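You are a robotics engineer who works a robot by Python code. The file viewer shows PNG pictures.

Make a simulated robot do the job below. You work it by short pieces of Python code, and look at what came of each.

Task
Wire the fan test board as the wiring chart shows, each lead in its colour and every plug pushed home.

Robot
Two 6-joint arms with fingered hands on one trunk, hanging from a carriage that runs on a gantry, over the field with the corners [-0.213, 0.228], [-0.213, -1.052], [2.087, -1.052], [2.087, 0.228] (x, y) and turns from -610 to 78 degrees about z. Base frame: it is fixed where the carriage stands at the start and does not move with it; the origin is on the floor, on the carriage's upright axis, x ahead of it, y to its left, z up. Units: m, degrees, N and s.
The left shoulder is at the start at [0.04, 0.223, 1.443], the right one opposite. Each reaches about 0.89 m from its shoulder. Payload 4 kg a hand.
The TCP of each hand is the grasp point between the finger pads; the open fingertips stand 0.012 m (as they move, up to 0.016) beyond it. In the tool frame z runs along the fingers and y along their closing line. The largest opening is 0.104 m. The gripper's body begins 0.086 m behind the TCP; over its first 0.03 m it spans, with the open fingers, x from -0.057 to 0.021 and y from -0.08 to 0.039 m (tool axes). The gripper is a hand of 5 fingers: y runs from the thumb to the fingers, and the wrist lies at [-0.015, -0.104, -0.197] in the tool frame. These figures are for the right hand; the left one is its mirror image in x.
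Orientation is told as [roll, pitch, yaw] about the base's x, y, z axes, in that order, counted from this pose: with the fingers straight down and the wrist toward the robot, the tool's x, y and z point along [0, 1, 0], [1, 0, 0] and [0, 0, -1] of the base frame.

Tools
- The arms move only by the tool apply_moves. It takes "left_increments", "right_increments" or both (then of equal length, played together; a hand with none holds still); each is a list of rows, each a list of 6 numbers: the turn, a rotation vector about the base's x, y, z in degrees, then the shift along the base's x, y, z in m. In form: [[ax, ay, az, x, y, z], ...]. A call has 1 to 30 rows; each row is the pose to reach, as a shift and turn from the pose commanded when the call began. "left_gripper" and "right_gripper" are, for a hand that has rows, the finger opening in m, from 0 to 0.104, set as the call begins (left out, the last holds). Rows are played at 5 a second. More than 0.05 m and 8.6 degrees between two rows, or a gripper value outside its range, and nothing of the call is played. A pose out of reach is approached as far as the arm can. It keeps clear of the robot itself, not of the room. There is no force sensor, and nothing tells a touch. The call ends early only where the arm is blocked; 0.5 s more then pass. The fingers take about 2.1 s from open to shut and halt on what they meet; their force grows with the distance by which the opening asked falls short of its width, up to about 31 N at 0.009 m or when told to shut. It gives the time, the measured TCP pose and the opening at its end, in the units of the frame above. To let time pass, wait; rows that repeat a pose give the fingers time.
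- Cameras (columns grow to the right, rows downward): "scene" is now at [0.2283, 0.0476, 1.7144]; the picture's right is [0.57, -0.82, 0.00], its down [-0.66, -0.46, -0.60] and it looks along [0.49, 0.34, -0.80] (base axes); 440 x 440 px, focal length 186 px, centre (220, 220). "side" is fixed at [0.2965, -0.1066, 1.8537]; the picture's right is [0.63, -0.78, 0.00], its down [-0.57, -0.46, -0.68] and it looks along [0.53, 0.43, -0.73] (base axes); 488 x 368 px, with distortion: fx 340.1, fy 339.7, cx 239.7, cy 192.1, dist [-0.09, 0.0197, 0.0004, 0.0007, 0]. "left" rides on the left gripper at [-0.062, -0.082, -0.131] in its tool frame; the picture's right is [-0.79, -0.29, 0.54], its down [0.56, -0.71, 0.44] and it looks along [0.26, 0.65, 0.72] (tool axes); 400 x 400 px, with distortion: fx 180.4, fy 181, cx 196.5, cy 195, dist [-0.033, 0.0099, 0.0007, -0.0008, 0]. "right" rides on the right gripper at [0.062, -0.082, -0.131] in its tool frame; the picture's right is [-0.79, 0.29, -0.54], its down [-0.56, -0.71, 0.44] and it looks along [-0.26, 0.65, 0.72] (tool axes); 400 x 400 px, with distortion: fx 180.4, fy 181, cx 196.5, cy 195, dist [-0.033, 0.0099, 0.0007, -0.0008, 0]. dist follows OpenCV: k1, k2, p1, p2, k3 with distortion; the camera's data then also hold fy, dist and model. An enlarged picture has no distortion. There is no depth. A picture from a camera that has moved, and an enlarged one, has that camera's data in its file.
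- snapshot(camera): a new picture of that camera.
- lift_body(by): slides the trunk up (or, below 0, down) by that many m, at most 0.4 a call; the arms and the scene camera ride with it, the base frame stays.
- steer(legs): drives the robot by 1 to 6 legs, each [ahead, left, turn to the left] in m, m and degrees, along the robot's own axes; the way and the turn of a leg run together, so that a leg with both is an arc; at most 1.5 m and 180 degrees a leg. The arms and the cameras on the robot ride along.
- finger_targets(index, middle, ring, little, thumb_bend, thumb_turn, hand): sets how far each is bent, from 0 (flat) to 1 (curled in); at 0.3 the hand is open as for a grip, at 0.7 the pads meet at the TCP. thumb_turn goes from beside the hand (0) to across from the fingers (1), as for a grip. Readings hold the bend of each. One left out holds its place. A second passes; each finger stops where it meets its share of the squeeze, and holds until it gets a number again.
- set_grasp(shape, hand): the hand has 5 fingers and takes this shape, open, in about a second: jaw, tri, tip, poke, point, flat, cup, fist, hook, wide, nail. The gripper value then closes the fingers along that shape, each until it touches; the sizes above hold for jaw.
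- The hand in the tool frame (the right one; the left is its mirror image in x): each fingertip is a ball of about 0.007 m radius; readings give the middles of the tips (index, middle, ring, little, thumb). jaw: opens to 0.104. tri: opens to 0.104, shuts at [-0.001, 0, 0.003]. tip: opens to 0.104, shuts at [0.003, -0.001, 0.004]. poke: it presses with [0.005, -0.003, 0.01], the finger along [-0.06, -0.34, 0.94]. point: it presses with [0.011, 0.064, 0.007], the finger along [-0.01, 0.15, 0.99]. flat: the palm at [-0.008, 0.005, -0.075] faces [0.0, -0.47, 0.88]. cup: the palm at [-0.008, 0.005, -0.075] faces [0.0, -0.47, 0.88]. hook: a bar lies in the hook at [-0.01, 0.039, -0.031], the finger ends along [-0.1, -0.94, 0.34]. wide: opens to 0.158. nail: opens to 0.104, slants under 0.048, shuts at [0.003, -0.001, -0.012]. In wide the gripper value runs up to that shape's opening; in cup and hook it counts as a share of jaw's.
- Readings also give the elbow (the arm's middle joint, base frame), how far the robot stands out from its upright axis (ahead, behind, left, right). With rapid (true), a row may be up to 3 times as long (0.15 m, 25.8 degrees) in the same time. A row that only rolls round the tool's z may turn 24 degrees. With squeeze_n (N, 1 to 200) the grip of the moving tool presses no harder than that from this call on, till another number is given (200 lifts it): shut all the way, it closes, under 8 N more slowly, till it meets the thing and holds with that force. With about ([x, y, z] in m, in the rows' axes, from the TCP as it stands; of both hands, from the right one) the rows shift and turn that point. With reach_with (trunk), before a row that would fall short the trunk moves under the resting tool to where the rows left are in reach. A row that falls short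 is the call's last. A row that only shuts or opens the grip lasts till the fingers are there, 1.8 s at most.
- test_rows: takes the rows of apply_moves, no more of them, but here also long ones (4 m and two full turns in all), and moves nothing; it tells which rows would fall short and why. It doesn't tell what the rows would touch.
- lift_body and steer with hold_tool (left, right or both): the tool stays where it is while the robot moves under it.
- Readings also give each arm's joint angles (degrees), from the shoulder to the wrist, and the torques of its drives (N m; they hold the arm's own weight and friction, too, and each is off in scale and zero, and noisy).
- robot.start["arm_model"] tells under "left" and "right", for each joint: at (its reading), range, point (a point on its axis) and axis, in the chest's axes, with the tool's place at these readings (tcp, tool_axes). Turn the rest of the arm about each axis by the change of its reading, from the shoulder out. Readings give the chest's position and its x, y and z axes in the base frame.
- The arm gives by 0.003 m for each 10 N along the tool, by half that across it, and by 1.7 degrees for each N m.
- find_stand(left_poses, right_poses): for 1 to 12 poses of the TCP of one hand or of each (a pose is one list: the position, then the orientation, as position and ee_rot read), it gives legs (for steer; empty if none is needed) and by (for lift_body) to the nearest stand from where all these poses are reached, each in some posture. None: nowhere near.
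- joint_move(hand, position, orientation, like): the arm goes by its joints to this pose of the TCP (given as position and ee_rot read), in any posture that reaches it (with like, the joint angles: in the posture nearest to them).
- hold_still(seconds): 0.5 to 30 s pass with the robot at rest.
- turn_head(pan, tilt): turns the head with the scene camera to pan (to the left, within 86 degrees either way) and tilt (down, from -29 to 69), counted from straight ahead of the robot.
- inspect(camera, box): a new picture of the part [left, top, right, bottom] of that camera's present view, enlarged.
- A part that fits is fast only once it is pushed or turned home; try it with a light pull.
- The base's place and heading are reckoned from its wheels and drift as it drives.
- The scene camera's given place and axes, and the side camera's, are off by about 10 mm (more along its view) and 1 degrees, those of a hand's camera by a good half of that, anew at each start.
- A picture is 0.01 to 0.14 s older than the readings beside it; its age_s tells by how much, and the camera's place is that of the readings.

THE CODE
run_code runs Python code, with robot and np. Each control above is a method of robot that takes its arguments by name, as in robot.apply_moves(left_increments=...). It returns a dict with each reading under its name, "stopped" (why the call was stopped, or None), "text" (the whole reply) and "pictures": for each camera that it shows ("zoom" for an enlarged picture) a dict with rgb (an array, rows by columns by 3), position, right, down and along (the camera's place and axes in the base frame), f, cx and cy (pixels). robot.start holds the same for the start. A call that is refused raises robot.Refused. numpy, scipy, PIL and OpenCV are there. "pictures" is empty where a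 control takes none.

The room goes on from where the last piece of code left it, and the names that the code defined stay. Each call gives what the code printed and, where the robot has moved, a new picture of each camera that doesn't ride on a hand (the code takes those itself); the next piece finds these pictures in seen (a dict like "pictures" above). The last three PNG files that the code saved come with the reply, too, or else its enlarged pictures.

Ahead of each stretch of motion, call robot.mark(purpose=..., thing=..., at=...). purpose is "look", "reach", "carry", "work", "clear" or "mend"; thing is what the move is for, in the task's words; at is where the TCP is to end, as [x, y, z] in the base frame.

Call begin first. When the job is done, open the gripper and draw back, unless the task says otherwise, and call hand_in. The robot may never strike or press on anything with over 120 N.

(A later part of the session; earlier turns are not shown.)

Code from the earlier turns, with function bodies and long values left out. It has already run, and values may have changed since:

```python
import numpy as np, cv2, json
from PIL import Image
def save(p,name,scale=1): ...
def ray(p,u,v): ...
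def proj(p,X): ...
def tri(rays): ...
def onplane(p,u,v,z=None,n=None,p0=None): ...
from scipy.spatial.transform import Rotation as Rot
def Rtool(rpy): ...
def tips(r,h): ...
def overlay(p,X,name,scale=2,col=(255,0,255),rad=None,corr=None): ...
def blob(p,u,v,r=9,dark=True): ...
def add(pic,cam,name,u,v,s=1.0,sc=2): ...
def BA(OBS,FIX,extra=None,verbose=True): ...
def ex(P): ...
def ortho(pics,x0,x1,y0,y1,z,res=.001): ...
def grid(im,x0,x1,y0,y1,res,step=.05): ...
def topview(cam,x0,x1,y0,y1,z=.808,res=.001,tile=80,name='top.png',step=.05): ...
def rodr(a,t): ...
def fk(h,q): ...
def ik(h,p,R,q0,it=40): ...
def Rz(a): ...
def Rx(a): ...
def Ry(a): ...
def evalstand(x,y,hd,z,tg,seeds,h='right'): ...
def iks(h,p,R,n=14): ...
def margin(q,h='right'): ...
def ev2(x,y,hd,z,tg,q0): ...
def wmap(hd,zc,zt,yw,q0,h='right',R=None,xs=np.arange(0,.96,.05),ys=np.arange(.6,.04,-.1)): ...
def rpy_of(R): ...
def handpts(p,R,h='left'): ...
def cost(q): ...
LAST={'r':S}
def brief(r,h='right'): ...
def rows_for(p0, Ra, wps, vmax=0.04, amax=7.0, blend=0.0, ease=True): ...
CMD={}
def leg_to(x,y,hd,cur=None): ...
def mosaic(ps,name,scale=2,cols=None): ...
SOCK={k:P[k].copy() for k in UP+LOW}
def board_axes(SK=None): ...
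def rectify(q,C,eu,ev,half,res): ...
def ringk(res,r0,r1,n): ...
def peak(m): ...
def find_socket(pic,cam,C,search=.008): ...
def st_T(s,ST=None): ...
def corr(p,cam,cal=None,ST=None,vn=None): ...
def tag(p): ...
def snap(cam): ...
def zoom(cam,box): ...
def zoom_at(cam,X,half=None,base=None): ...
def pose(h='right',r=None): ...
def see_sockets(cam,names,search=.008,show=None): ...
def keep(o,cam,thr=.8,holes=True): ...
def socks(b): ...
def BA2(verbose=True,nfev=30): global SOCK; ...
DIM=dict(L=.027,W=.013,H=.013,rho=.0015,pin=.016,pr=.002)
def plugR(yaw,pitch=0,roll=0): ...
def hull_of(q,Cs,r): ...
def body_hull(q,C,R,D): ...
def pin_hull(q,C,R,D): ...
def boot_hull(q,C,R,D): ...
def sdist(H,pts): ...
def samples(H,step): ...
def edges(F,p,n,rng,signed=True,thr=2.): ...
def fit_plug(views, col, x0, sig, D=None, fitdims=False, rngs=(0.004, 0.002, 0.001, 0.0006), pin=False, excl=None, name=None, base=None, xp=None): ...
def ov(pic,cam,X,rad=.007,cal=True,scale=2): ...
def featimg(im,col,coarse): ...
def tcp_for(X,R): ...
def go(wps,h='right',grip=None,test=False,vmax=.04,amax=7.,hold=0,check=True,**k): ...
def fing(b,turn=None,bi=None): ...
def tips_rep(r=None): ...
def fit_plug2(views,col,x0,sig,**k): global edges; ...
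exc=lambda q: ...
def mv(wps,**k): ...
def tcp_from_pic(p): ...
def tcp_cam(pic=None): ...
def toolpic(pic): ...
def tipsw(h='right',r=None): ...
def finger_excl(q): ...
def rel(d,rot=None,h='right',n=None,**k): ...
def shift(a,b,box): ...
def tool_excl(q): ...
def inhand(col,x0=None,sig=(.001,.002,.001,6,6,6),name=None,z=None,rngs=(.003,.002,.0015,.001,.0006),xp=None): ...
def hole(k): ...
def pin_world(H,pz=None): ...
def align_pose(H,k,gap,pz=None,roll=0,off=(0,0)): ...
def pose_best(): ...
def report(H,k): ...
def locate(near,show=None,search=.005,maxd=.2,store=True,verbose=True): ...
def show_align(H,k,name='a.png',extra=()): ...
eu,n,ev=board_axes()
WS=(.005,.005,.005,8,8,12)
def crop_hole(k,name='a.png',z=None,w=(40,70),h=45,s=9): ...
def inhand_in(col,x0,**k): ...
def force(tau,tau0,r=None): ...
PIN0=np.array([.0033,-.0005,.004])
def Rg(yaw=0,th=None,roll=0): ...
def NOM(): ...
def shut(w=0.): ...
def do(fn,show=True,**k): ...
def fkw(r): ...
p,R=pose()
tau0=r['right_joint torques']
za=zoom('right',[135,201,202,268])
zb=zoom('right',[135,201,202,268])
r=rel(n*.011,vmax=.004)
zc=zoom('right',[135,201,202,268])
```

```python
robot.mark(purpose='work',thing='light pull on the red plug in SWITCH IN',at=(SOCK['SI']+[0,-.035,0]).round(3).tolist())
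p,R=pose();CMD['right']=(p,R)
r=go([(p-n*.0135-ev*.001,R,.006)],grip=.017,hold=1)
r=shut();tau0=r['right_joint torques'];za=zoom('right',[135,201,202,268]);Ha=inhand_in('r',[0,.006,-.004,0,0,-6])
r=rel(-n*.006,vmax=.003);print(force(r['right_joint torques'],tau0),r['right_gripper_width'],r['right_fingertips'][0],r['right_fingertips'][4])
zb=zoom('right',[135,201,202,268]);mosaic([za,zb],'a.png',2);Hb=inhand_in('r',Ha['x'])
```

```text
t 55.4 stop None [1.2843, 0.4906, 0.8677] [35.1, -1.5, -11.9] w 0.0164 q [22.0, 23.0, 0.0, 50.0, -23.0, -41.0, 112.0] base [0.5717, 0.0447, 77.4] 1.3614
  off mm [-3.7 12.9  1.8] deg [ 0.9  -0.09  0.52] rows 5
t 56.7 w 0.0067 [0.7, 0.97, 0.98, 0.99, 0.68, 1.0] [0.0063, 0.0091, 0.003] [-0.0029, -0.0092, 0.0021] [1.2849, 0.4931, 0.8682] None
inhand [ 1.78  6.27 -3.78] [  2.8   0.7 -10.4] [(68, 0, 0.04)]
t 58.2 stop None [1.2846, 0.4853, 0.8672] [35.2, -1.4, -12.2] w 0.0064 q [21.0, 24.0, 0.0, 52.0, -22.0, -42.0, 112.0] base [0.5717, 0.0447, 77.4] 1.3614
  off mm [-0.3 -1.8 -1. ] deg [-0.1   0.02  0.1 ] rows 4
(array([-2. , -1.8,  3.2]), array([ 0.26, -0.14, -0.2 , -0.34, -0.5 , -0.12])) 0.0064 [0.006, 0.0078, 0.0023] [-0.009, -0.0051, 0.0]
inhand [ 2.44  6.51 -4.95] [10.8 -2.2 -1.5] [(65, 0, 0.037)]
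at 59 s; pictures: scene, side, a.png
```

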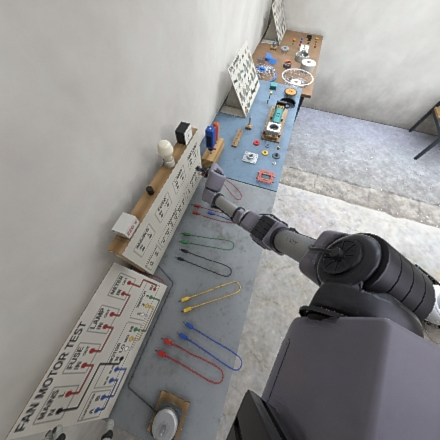

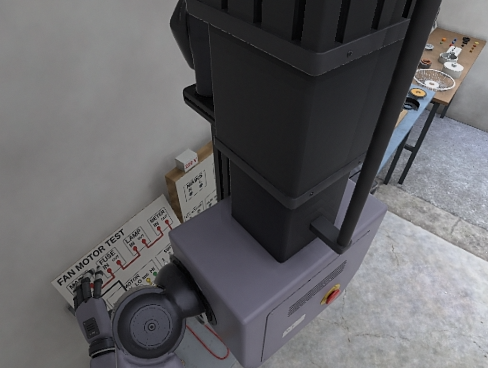

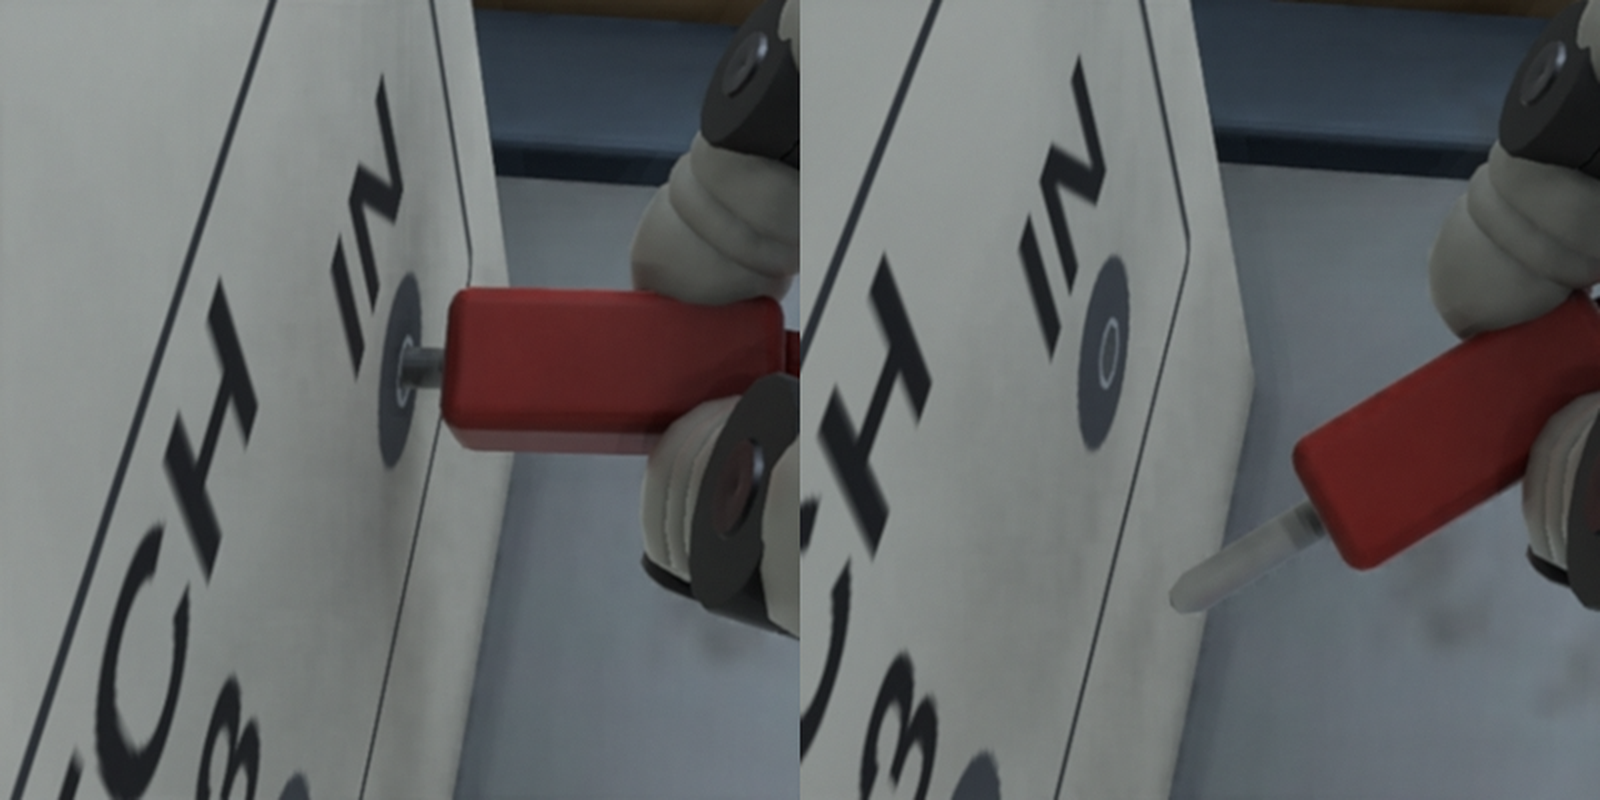

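```python
def snapc(cam): return corr(snap(cam),cam)
def topview(cam,x0,x1,y0,y1,z=.805,res=.0007,tile=74,name='top.png',step=.05):
    p=snapc(cam);uv=proj(p,np.array([[x,y,z] for x in np.linspace(x0,x1,12) for y in np.linspace(y0,y1,12)]))
    h,w=p['rgb'].shape[:2];lo=np.maximum(uv.min(0),0);hi=np.minimum(uv.max(0),[w,h]);pics=[p];tw,th=tile,int(tile*h/w)
    for u in np.arange(lo[0],hi[0],tw-6):
        for v in np.arange(lo[1],hi[1],th-6):
            u_,v_=min(u,w-tw),min(v,h-th)
            if not((uv[:,0]>u_-12)&(uv[:,0]<u_+tw+12)&(uv[:,1]>v_-12)&(uv[:,1]<v_+th+12)).any(): continue
            pics.append(corr(zoom(cam,[u_,v_,u_+tw,v_+th]),cam))
    Image.fromarray(grid(ortho(pics,x0,x1,y0,y1,z,res),x0,x1,y0,y1,res,step)).save(name);return pics
_=topview('scene',.95,1.45,.03,.55)
save(snap('right'),'r.png',2)
z=zoom('right',[150,201,217,268]);Hc=fit_plug2([(toolpic(z),'right')],'r',[-.002,.005,-.004,32,0,-15],[.005,.005,.005,15,15,20],pin=True,excl=tool_excl,base=(PIN0,NOM()),rngs=(.005,.004,.003,.002,.001,.0006),name='a.png');print(Hc['x'].round(4),Hc['rr'])
```

```text
[ 2.00000e-03  6.60000e-03 -4.00000e-03  1.51049e+01  6.85780e+00
 -3.48110e+00] [(65, 47, 0.042)]
at 59 s; pictures: top.png, r.png, a.png
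```

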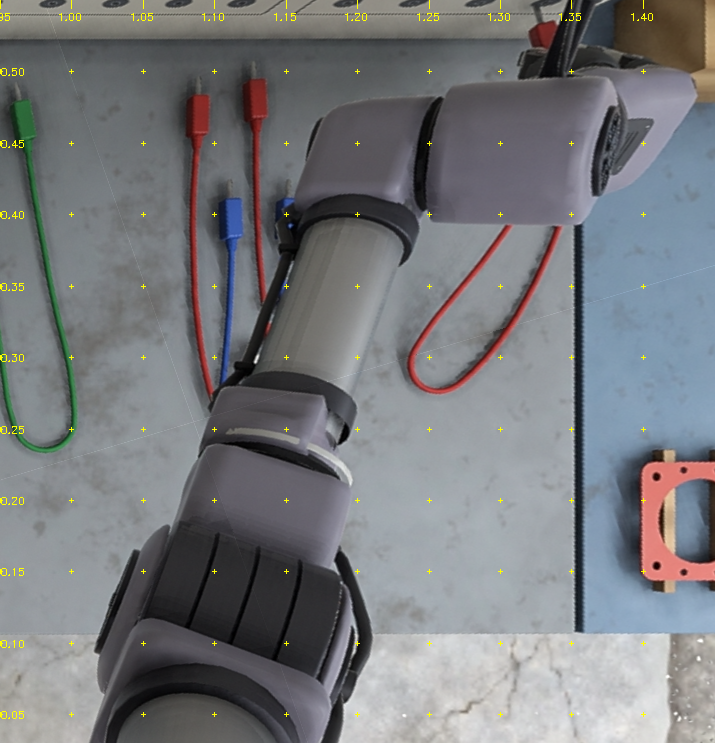

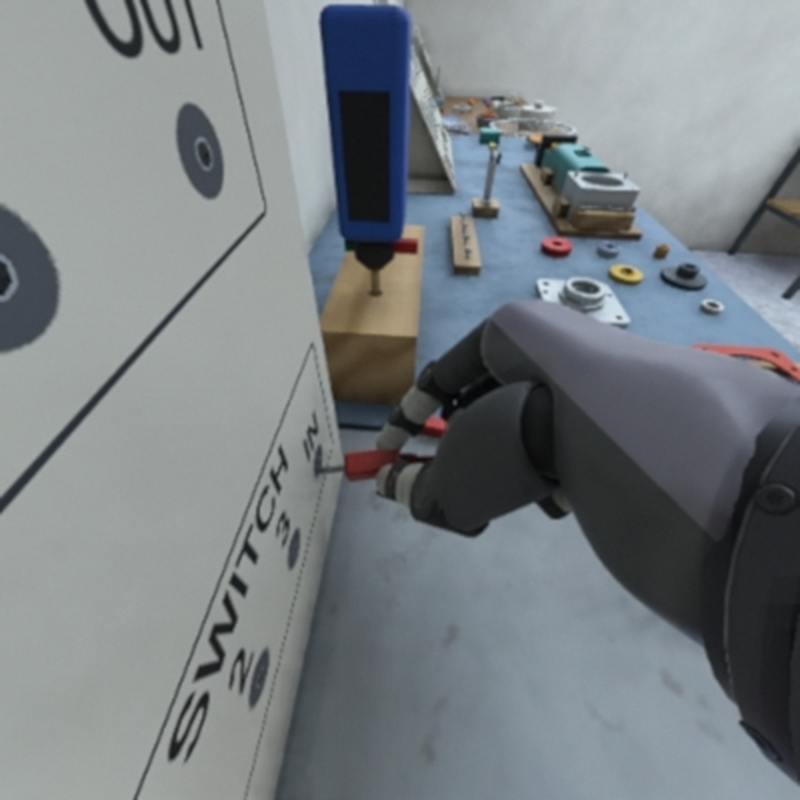

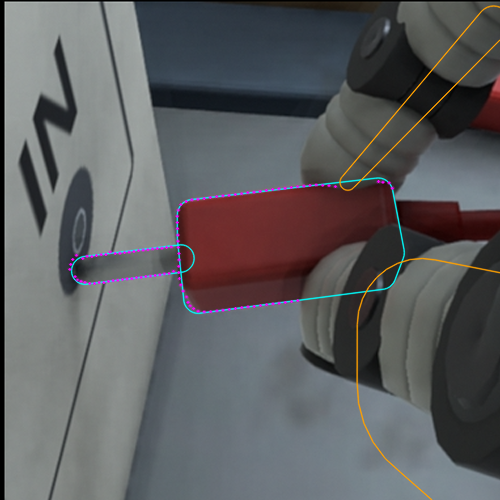

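```python
robot.mark(purpose='mend',thing='red plug, straighten it in the pinch',at=(SOCK['SI']+[0,-.06,0]).round(3).tolist())
p,R=pose();CMD['right']=(p,R);Rn=Rz(9)@R
r=go([(p-n*.02,Rn,.012)]);print(r['right_fingertips'][0],r['right_fingertips'][4])
Ha=inhand('r',x0=Hc['x'],sig=(.005,.005,.005,15,15,15),rngs=(.005,.004,.003,.002,.001,.0006))
r=fing(.72,.93)
Hb=inhand('r',x0=[0,.006,-.004,-8,0,0],sig=(.005,.005,.005,15,15,15),rngs=(.005,.004,.003,.002,.001,.0006));mosaic([Ha['z'],Hb['z'],Ha['vis'][0],Hb['vis'][0]],'a.png',1.3,2)
```

```text
t 60.4 stop None [1.2842, 0.4675, 0.8687] [35.0, -1.5, -3.3] w 0.0072 q [15.0, 28.0, 0.0, 59.0, -12.0, -38.0, 101.0] base [0.5717, 0.0447, 77.4] 1.3614
  off mm [-0.4  2.2  1.5] deg [-0.21 -0.09 -0.11] rows 4
[0.0057, 0.0109, 0.0049] [0.005, -0.0091, 0.0014]
inhand [ 5.19  8.25 -4.5 ] [ 5.8 19.9  2.7] sd [0.37 0.18 0.8 ] [0.9 1.8 1.8] [(61, 44, 0.074)] tip [ 2.58 33.81  4.78]
t 62.1 w 0.0053 [0.72, 1.0, 1.0, 1.0, 0.62, 0.92] [0.0059, 0.0014, 0.0024] [0.0129, -0.0172, 0.0023] [1.2845, 0.4672, 0.8687]
inhand [-1.5  10.66  2.23] [-24.8  11.8  16.7] sd [0.37 0.16 0.76] [0.4 1.1 2.3] [(62, 43, 0.041)] tip [ 9.72 34.92  7.81]
at 62 s; pictures: scene, side, a.png
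```

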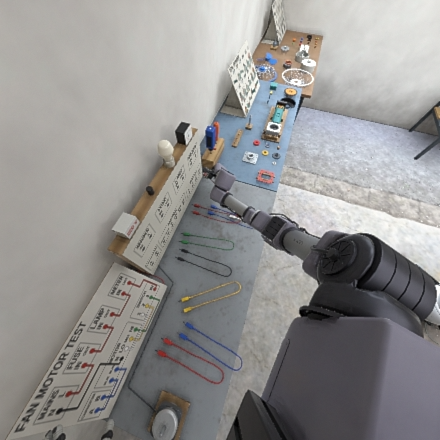

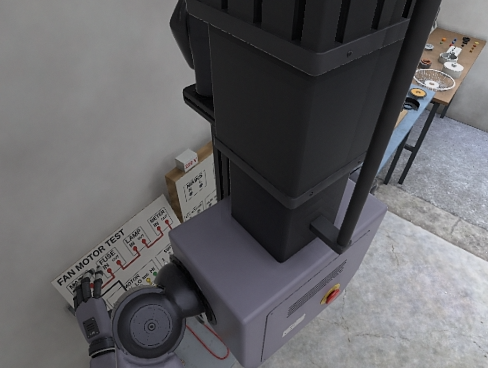

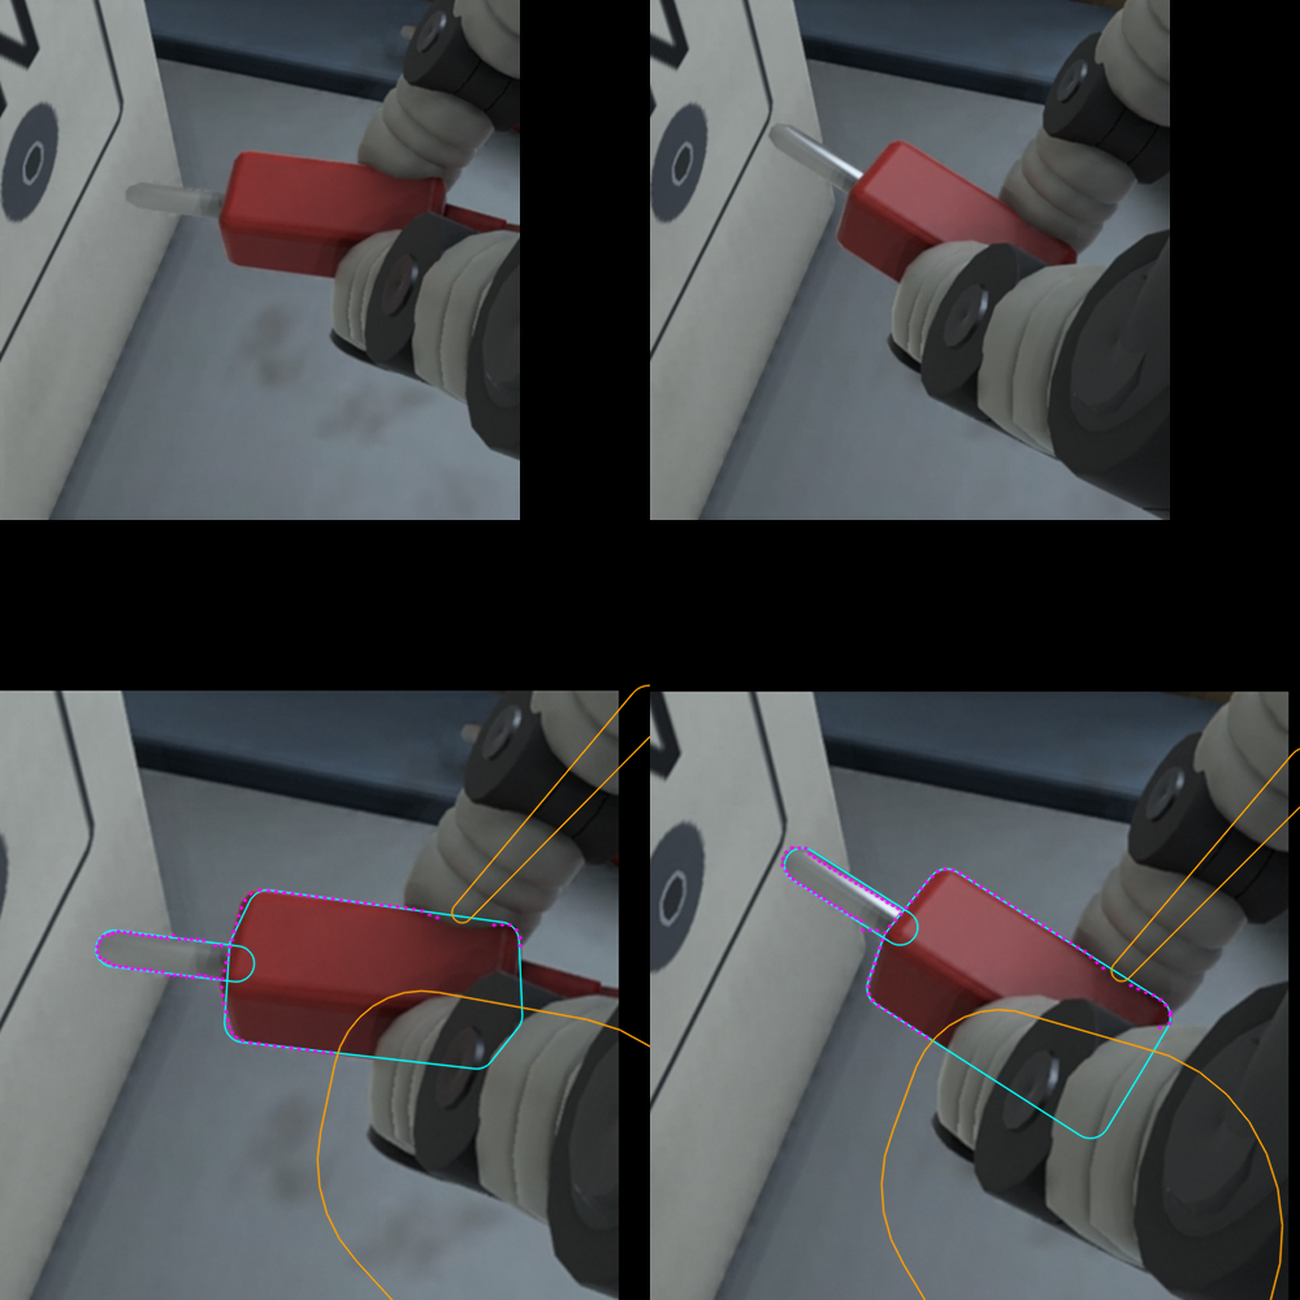

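```python
SK=0;RSK=np.eye(3);TH=30;PIN0=np.array([.0066,-.0005,.0038])
pw,Rw=tcp_cam();Cw=pw+Rw@Hb['C'];Rp=Rw@Hb['R'];print(Cw,Rot.from_matrix(Rp).as_euler('ZXY',degrees=True))
Rn=Rg(3);Cn=np.array([1.27,.445,.8125]);pn=Cn-Rn@Hb['C'];print(pn,Rot.from_matrix(Rn@Hb['R']).as_euler('ZXY',degrees=True),(pn+np.array(LAST['r']['right_fingertips'])@Rn.T).round(4))
_=topview('scene',1.1,1.45,.2,.55)
```

```text
[1.28095831 0.48487416 0.86908775] [-13.7269271   15.65996218   7.44975562]
[1.27527477 0.4302206  0.81318306] [-7.73841981 10.36602295  7.97613124] [[1.2763 0.4366 0.8141]
 [1.2751 0.3919 0.8595]
 [1.273  0.3743 0.8563]
 [1.2723 0.3578 0.8522]
 [1.2575 0.4416 0.8176]]
at 62 s; pictures: top.png
```

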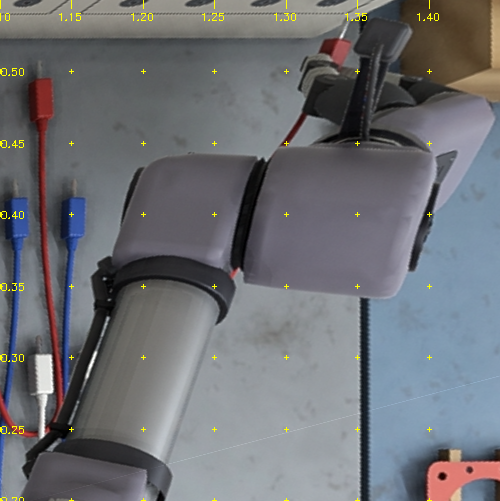

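```python
print(onplane(corr(Ha['z'],'right'),404/1.3,32/1.3,z=.807))
pn=pn-[0,0,.0015]
robot.mark(purpose='mend',thing='red plug, set down to grip anew',at=pn.round(3).tolist())
r=mv([(pn+[0,0,.015],Rn,.025),(pn,Rn,.01)],squeeze_n=14)
r=fing(.61,.942)
z=zoom('right',[142,201,209,268])
Ht=inhand('r',x0=[0,.008,-.004,-10,0,0],sig=(.005,.005,.005,15,.5,.5),rngs=(.005,.004,.003,.002,.001,.0006),z=z);mosaic([z,Ht['vis'][0]],'a.png',1.5);save(snap('right'),'r.png',2)
```

```text
[1.3703375  0.49602703 0.807     ]
t 63.9 stop None [1.2759, 0.4272, 0.8108] [29.9, -0.2, 3.0] w 0.0043 q [12.0, 28.0, 0.0, 55.0, -5.0, -31.0, 91.0] base [0.5717, 0.0447, 77.4] 1.3614
  off mm [-0.8 -1.2 -0.9] deg [-0.09 -0.2  -0.02] rows 6
t 65.2 w 0.0214 [0.62, 1.0, 1.0, 1.0, 0.61, 0.96] [0.0069, 0.0151, 0.0047] [0.007, -0.0209, 0.0035] [1.2771, 0.4288, 0.8104]
inhand [-2.13  9.64 -6.21] [-13.6   0.1  -0. ] sd [0.32 0.16 0.56] [0.3 0.4 0.5] [(73, 38, 0.019)] tip [ 4.31 36.18 -6.15]
at 65 s; pictures: scene, side, a.png, r.png
```

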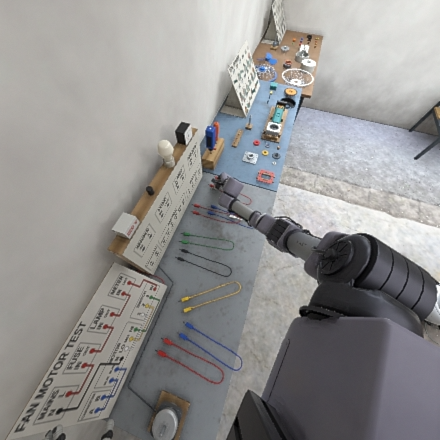

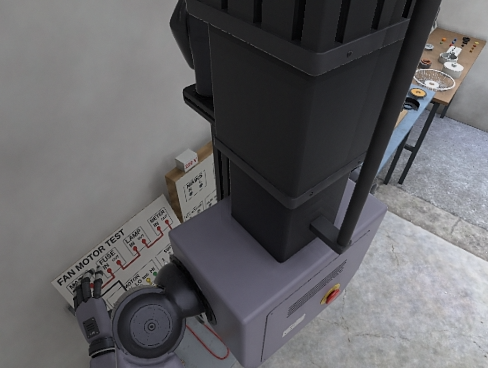

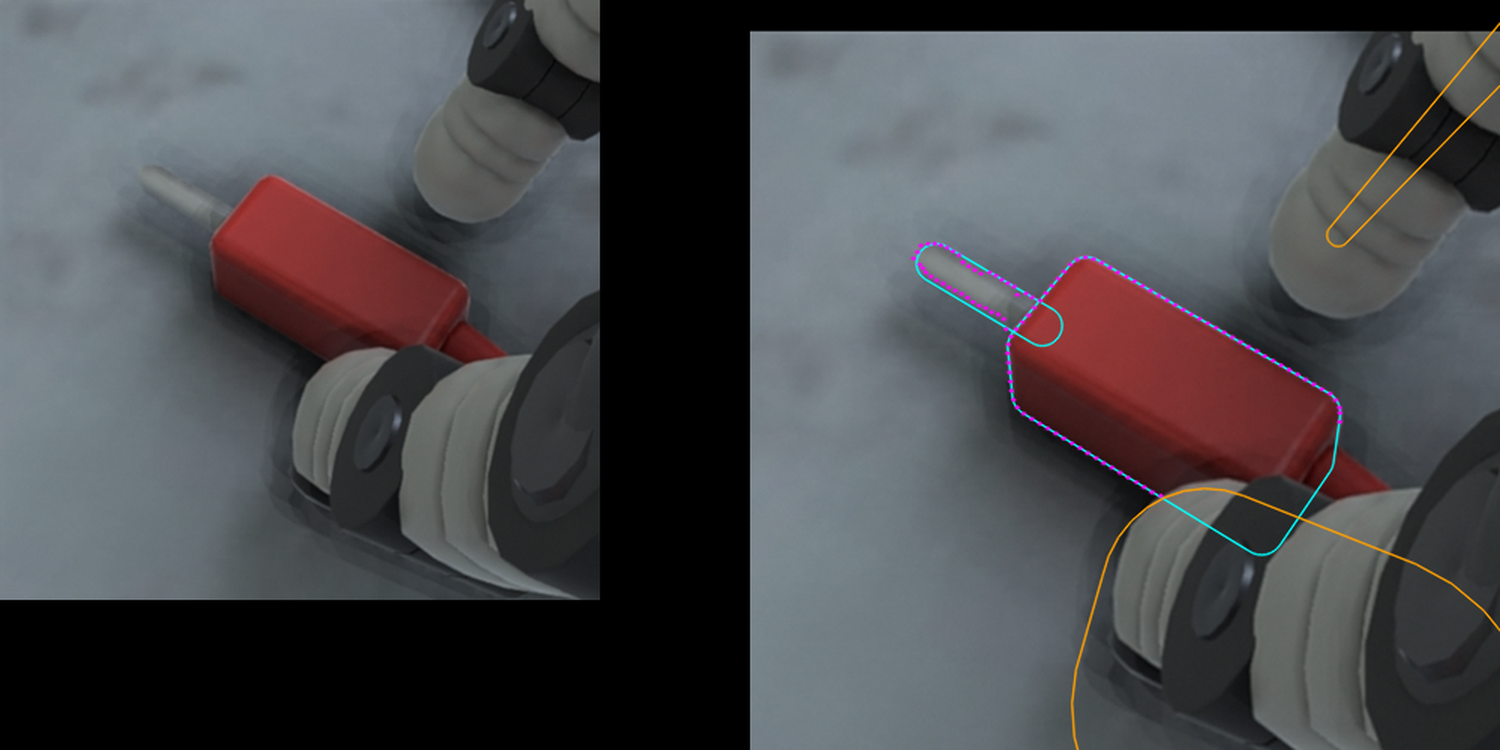

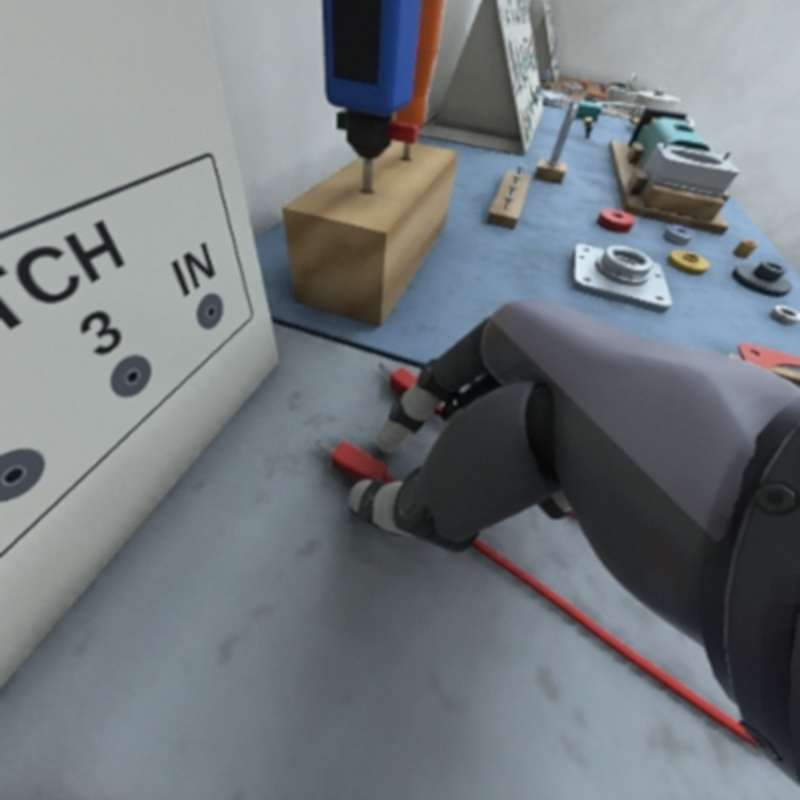

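```python
GT=np.array([.001,.003,-.0052])
def grasp_pose(C,yaw,gt=None):
    R=Rg(yaw);return np.array(C)-R@(PIN0+NOM()@(GT if gt is None else gt)),R
def world_of(H,pz=None):
    p,R=pz or tcp_cam();Rp=R@H['R'];return p+R@H['C'],Rot.from_matrix(Rp).as_euler('ZXY',degrees=True)
Cw,an=world_of(Ht);print(Cw,an)
pg,Rn=grasp_pose(Cw,an[0]);robot.mark(purpose='reach',thing='red plug',at=pg.round(3).tolist())
r=mv([(pg,Rn)],vmax=.006,amax=6)
H0=inhand('r',x0=np.r_[GT,0,0,0],sig=(.005,.005,.005,15,.5,.5))
r=fing(.72,.942)
H1=inhand('r',x0=np.r_[GT,0,0,0],sig=WS)
p,R=tcp_cam();Rn=Rg(0);robot.mark(purpose='carry',thing='red lead, plug to SWITCH IN',at=(SOCK['SI']+[0,-.045,0]).round(3).tolist())
pa,Ra=align_pose(H1,'SI',.008)
r=mv([(p+[0,0,.02],R,.015),(pa-n*.006,Ra,.025),(pa,Ra,.01)]);tau0=r['right_joint torques']
o=locate(SOCK['SI'],search=.01);H2=inhand('r',x0=H1['x'],sig=WS);d=report(H2,'SI');print(r['right_fingertips'][0],r['right_fingertips'][4]);mosaic([H0['vis'][0],H1['vis'][0],H2['vis'][0]],'a.png',1)
```

```text
[1.27207551 0.44633476 0.80645593] [-10.49786387   0.13501372  -0.09303083]
t 66.4 stop None [1.2705, 0.4343, 0.8104] [30.1, -0.1, -10.5] w 0.0244 q [14.0, 24.0, 0.0, 52.0, -20.0, -40.0, 111.0] base [0.5717, 0.0447, 77.4] 1.3614
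  off mm [-0.5  0.2 -1.2] deg [ 0.08 -0.12 -0.02] rows 4
inhand [ 1.76  3.56 -5.18] [-0.   0.2 -0. ] sd [0.27 0.12 0.47] [0.3 0.4 0.5] [(86, 42, 0.029)] tip [ 1.77 30.87 -5.1 ]
t 67.6 w 0.0071 [0.62, 1.0, 1.0, 1.0, 0.71, 0.97] [0.0068, 0.0162, 0.0044] [0.0075, -0.0058, 0.0032] [1.2706, 0.4342, 0.8109]
inhand [ 6.97  3.69 -4.26] [0.7 1.2 1.7] sd [0.45 0.18 0.72] [0.7 1.  2.2] [(62, 43, 0.054)] tip [ 6.64 30.99 -3.68]
t 69.3 stop None [1.2796, 0.4752, 0.8684] [28.6, -0.4, -0.6] w 0.0071 q [19.0, 27.0, 0.0, 58.0, -7.0, -44.0, 90.0] base [0.5717, 0.0447, 77.4] 1.3614
  off mm [-1.3 -1.8 -0.7] deg [-0.19 -0.18 -0.04] rows 6
locate ['S2', 'S3', 'SI', 'TO'] vn [ 0.03  0.06 -0.05] [-1.5   1.12 -0.61] cost 3.2
inhand [ 7.32  3.71 -5.14] [1.9 2.8 1.8] sd [0.39 0.15 0.63] [0.6 1.  2.2] [(64, 44, 0.044)] tip [ 6.39 30.97 -3.79]
tip-hole mm [-2.11 -8.55  0.24] axis yaw,pitch [1.3 1.5]
[0.0068, 0.0162, 0.0044] [0.0072, -0.0057, 0.0033]
at 69 s; pictures: scene, side, a.png
```

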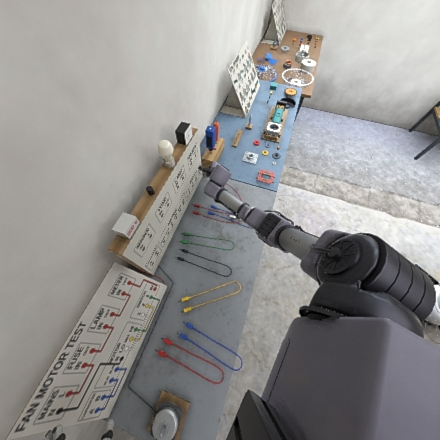

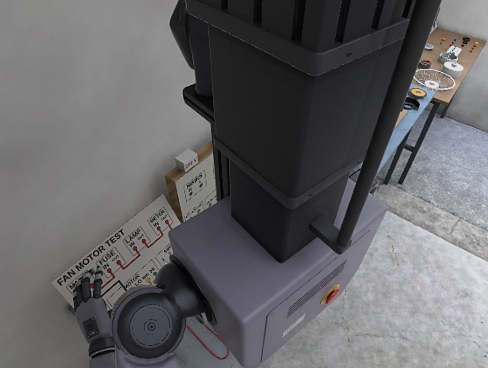

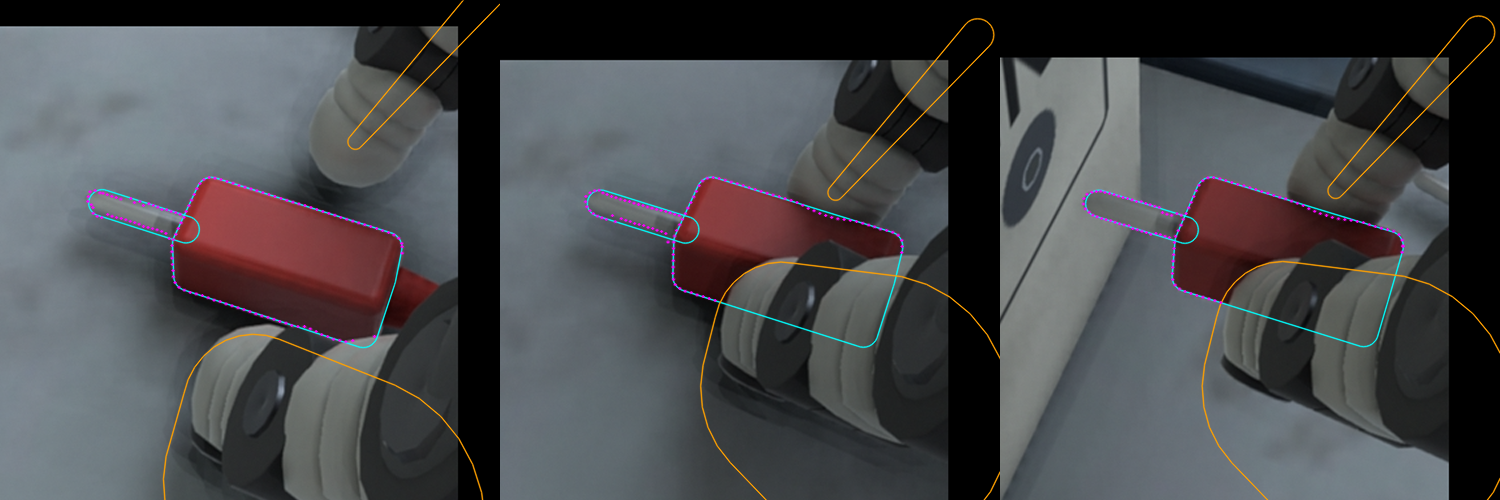

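```python
robot.mark(purpose='work',thing='red plug into SWITCH IN',at=(SOCK['SI']+[0,-.025,0]).round(3).tolist())
off=(-.0003,.0005);pa,Ra=align_pose(H2,'SI',.002,off=off);pb,_=align_pose(H2,'SI',-.0035,off=off)
r=mv([(pa,Ra,.004),(pb,Ra,.003)]);print(force(r['right_joint torques'],tau0))
o=locate(SOCK['SI'],search=.012);H3=inhand('r',x0=H2['x'],sig=WS);d=report(H3,'SI');_=crop_hole('SI')
```

```text
t 70.9 stop None [1.2808, 0.4871, 0.8693] [27.1, -0.4, -2.2] w 0.007 q [23.0, 25.0, 0.0, 54.0, -10.0, -45.0, 90.0] base [0.5717, 0.0447, 77.4] 1.3614
  off mm [ 0.8 -1.7 -1.5] deg [-0.08 -0.01 -0.38] rows 6
(array([ 1.8,  5.1, -2.7]), array([-0.29,  0.13,  0.23,  0.32,  0.47,  0.06]))
locate ['S2', 'S3', 'TO'] vn [ 0.    0.02 -0.08] [-1.01  0.47 -0.01] cost 1.8
inhand [ 7.49  3.38 -5.49] [2.5 2.1 2.8] sd [0.38 0.15 0.61] [0.7 1.1 2.4] [(63, 40, 0.038)] tip [ 6.28 30.64 -4.47]
tip-hole mm [ 0.17  2.77 -0.22] axis yaw,pitch [ 0.4 -0.7]
at 71 s; pictures: scene, side, a.png
```

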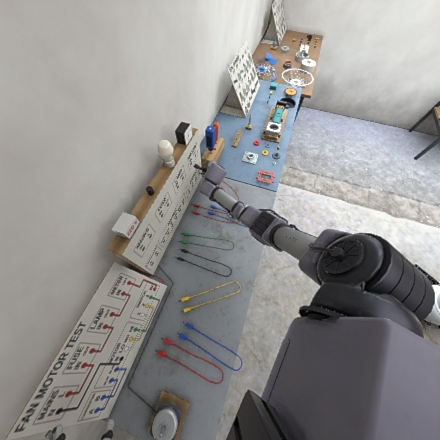

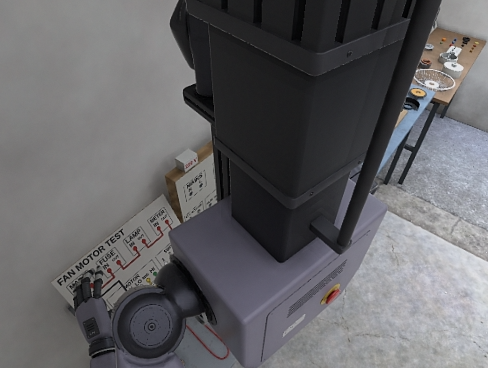

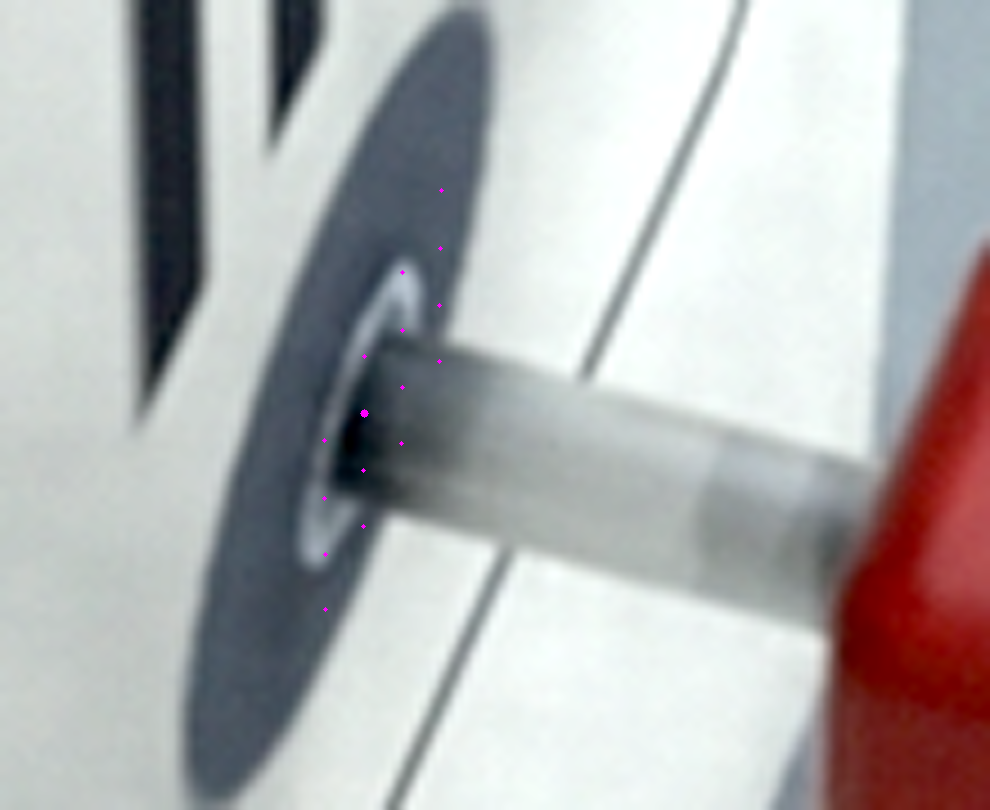

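```python
def depth_now(col,H,k):
    # depth of the pin from one picture: plug axis is known to pass through the hole
    o=locate(SOCK[k],search=.014,verbose=False,store=False);z=zoom('right',[138,197,205,264])
    Hn=fit_plug2([(toolpic(z),'right')],col,H['x'],WS,pin=False,excl=tool_excl,base=(PIN0,NOM()),rngs=(.003,.002,.0015,.001,.0006));Hn['z']=z
    tip,ax,(p,R)=pin_world(Hn);eu,n,ev=board_axes();C=p+R@Hn['C'];cam=corr(z,'right')['position'];f=C+ax*DIM['L']/2;ry=(f-cam)/np.linalg.norm(f-cam)
    # slide along the ray to put the front face's middle on the socket axis
    A=np.array([eu,ev]);t=-(A@ry)@(A@(f-hole(k)))/((A@ry)@(A@ry));f2=f+t*ry;gap=(hole(k)-f2)@n
    print('gap %.2f  inhand'%(gap*1000),(Hn['x'][:3]*1000).round(2),Hn['x'][3:].round(1),'rayfix %.1f'%(t*1000),'cam %.1f'%((SOCK[k]-cam)@n*1000),'hand y %.2f'%((p-hole(k))@n*1000),'nsock',sum(d['sd']>.88 for d in o.values()));return gap,Hn
g,Hn=depth_now('r',H3,'SI');tau0=r['right_joint torques'];vis=[]
for st in(.004,.004,.003):
    r=rel(n*st,vmax=.004);print(force(r['right_joint torques'],tau0));g,Hn=depth_now('r',Hn,'SI');vis.append(Hn['vis'][0])
mosaic(vis,'a.png',1)
```

```text
gap 10.71  inhand [ 7.42  3.38 -5.38] [2.7 2.7 3.4] rayfix 0.1 cam 37.5 hand y -34.98 nsock 4
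t 72.0 stop None [1.2807, 0.4893, 0.8694] [27.0, -0.4, -2.2] w 0.007 q [23.0, 25.0, 0.0, 53.0, -10.0, -45.0, 90.0] base [0.5717, 0.0447, 77.4] 1.3614
  off mm [-0.1 -1.8  0.1] deg [-0.1  0.  -0. ] rows 3
(array([ 0.5,  3. , -0.9]), array([-0.08,  0.03,  0.06,  0.06,  0.15, -0.06]))
gap 9.31  inhand [ 7.42  2.79 -5.44] [4.2 2.6 2.8] rayfix -0.2 cam 35.3 hand y -32.94 nsock 4
t 72.9 stop None [1.2819, 0.4917, 0.8691] [27.0, -0.4, -2.2] w 0.007 q [24.0, 25.0, 0.0, 52.0, -11.0, -45.0, 90.0] base [0.5717, 0.0447, 77.4] 1.3617
  off mm [ 1.2 -1.6 -0.3] deg [0. 0. 0.] rows 3
(array([-0.7,  2.7,  0.1]), array([ 0.13, -0.02, -0.08,  0.06, -0.21, -0.12]))
gap 6.56  inhand [ 7.43  2.6  -5.45] [4.2 2.8 2.3] rayfix -0.5 cam 32.0 hand y -29.94 nsock 4
t 73.7 stop None [1.2808, 0.4943, 0.8689] [26.8, -0.4, -2.3] w 0.0072 q [25.0, 24.0, 0.0, 51.0, -11.0, -45.0, 90.0] base [0.5717, 0.0447, 77.4] 1.3617
  off mm [-1.1 -0.4 -0.2] deg [-0.2   0.01 -0.1 ] rows 3
(array([-0.8,  4.6, -0. ]), array([ 0.05, -0.  , -0.03,  0.05, -0.08, -0.08]))
gap 5.45  inhand [ 7.47  1.49 -5.37] [4.2 3.3 1.2] rayfix -0.4 cam 29.6 hand y -27.73 nsock 4
at 74 s; pictures: scene, side, a.png
```

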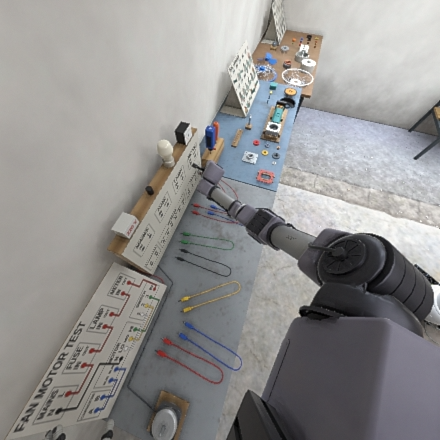

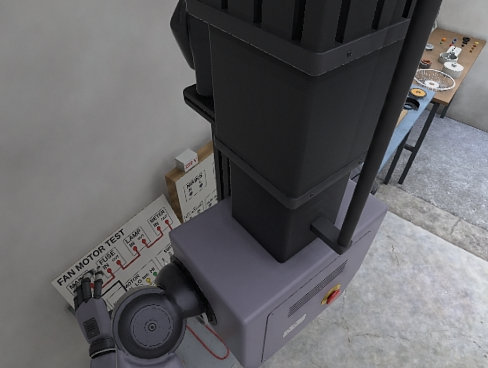

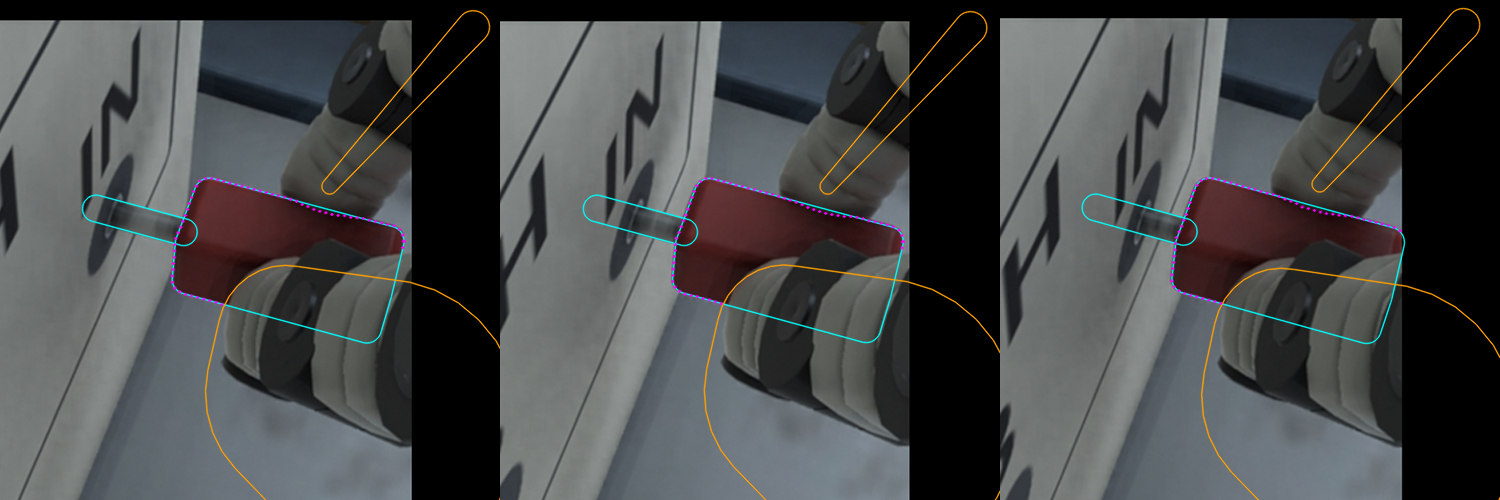

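```python
r=rel(n*.006,vmax=.004,squeeze_n=200);print(force(r['right_joint torques'],tau0),r['right_bend'],r['right_fingertips'][0],r['right_fingertips'][4]);g,Hn=depth_now('r',Hn,'SI');mosaic([Hn['vis'][0],crop_hole('SI',None,w=(30,80))],'a.png',1)
```

```text
t 75.1 stop None [1.2803, 0.5057, 0.8713] [27.2, -0.4, -2.2] w 0.0062 q [27.0, 24.0, 0.0, 49.0, -12.0, -44.0, 90.0] base [0.5717, 0.0447, 77.4] 1.3595
  off mm [-0.5  5.4  2.4] deg [ 0.4  -0.02  0.1 ] rows 4
(array([ 3.3,  4.9, -5.1]), array([-0.31,  0.1 ,  0.26,  0.17,  0.49,  0.05])) [0.63, 1.0, 1.0, 1.0, 0.66, 0.99] [0.0071, 0.0143, 0.0047] [0.0045, -0.0066, 0.001]
gap -3.96  inhand [ 5.35  0.6  -6.77] [5.3 2.7 0.9] rayfix 1.1 cam 20.4 hand y -17.65 nsock 1
at 75 s; pictures: scene, side, a.png
```

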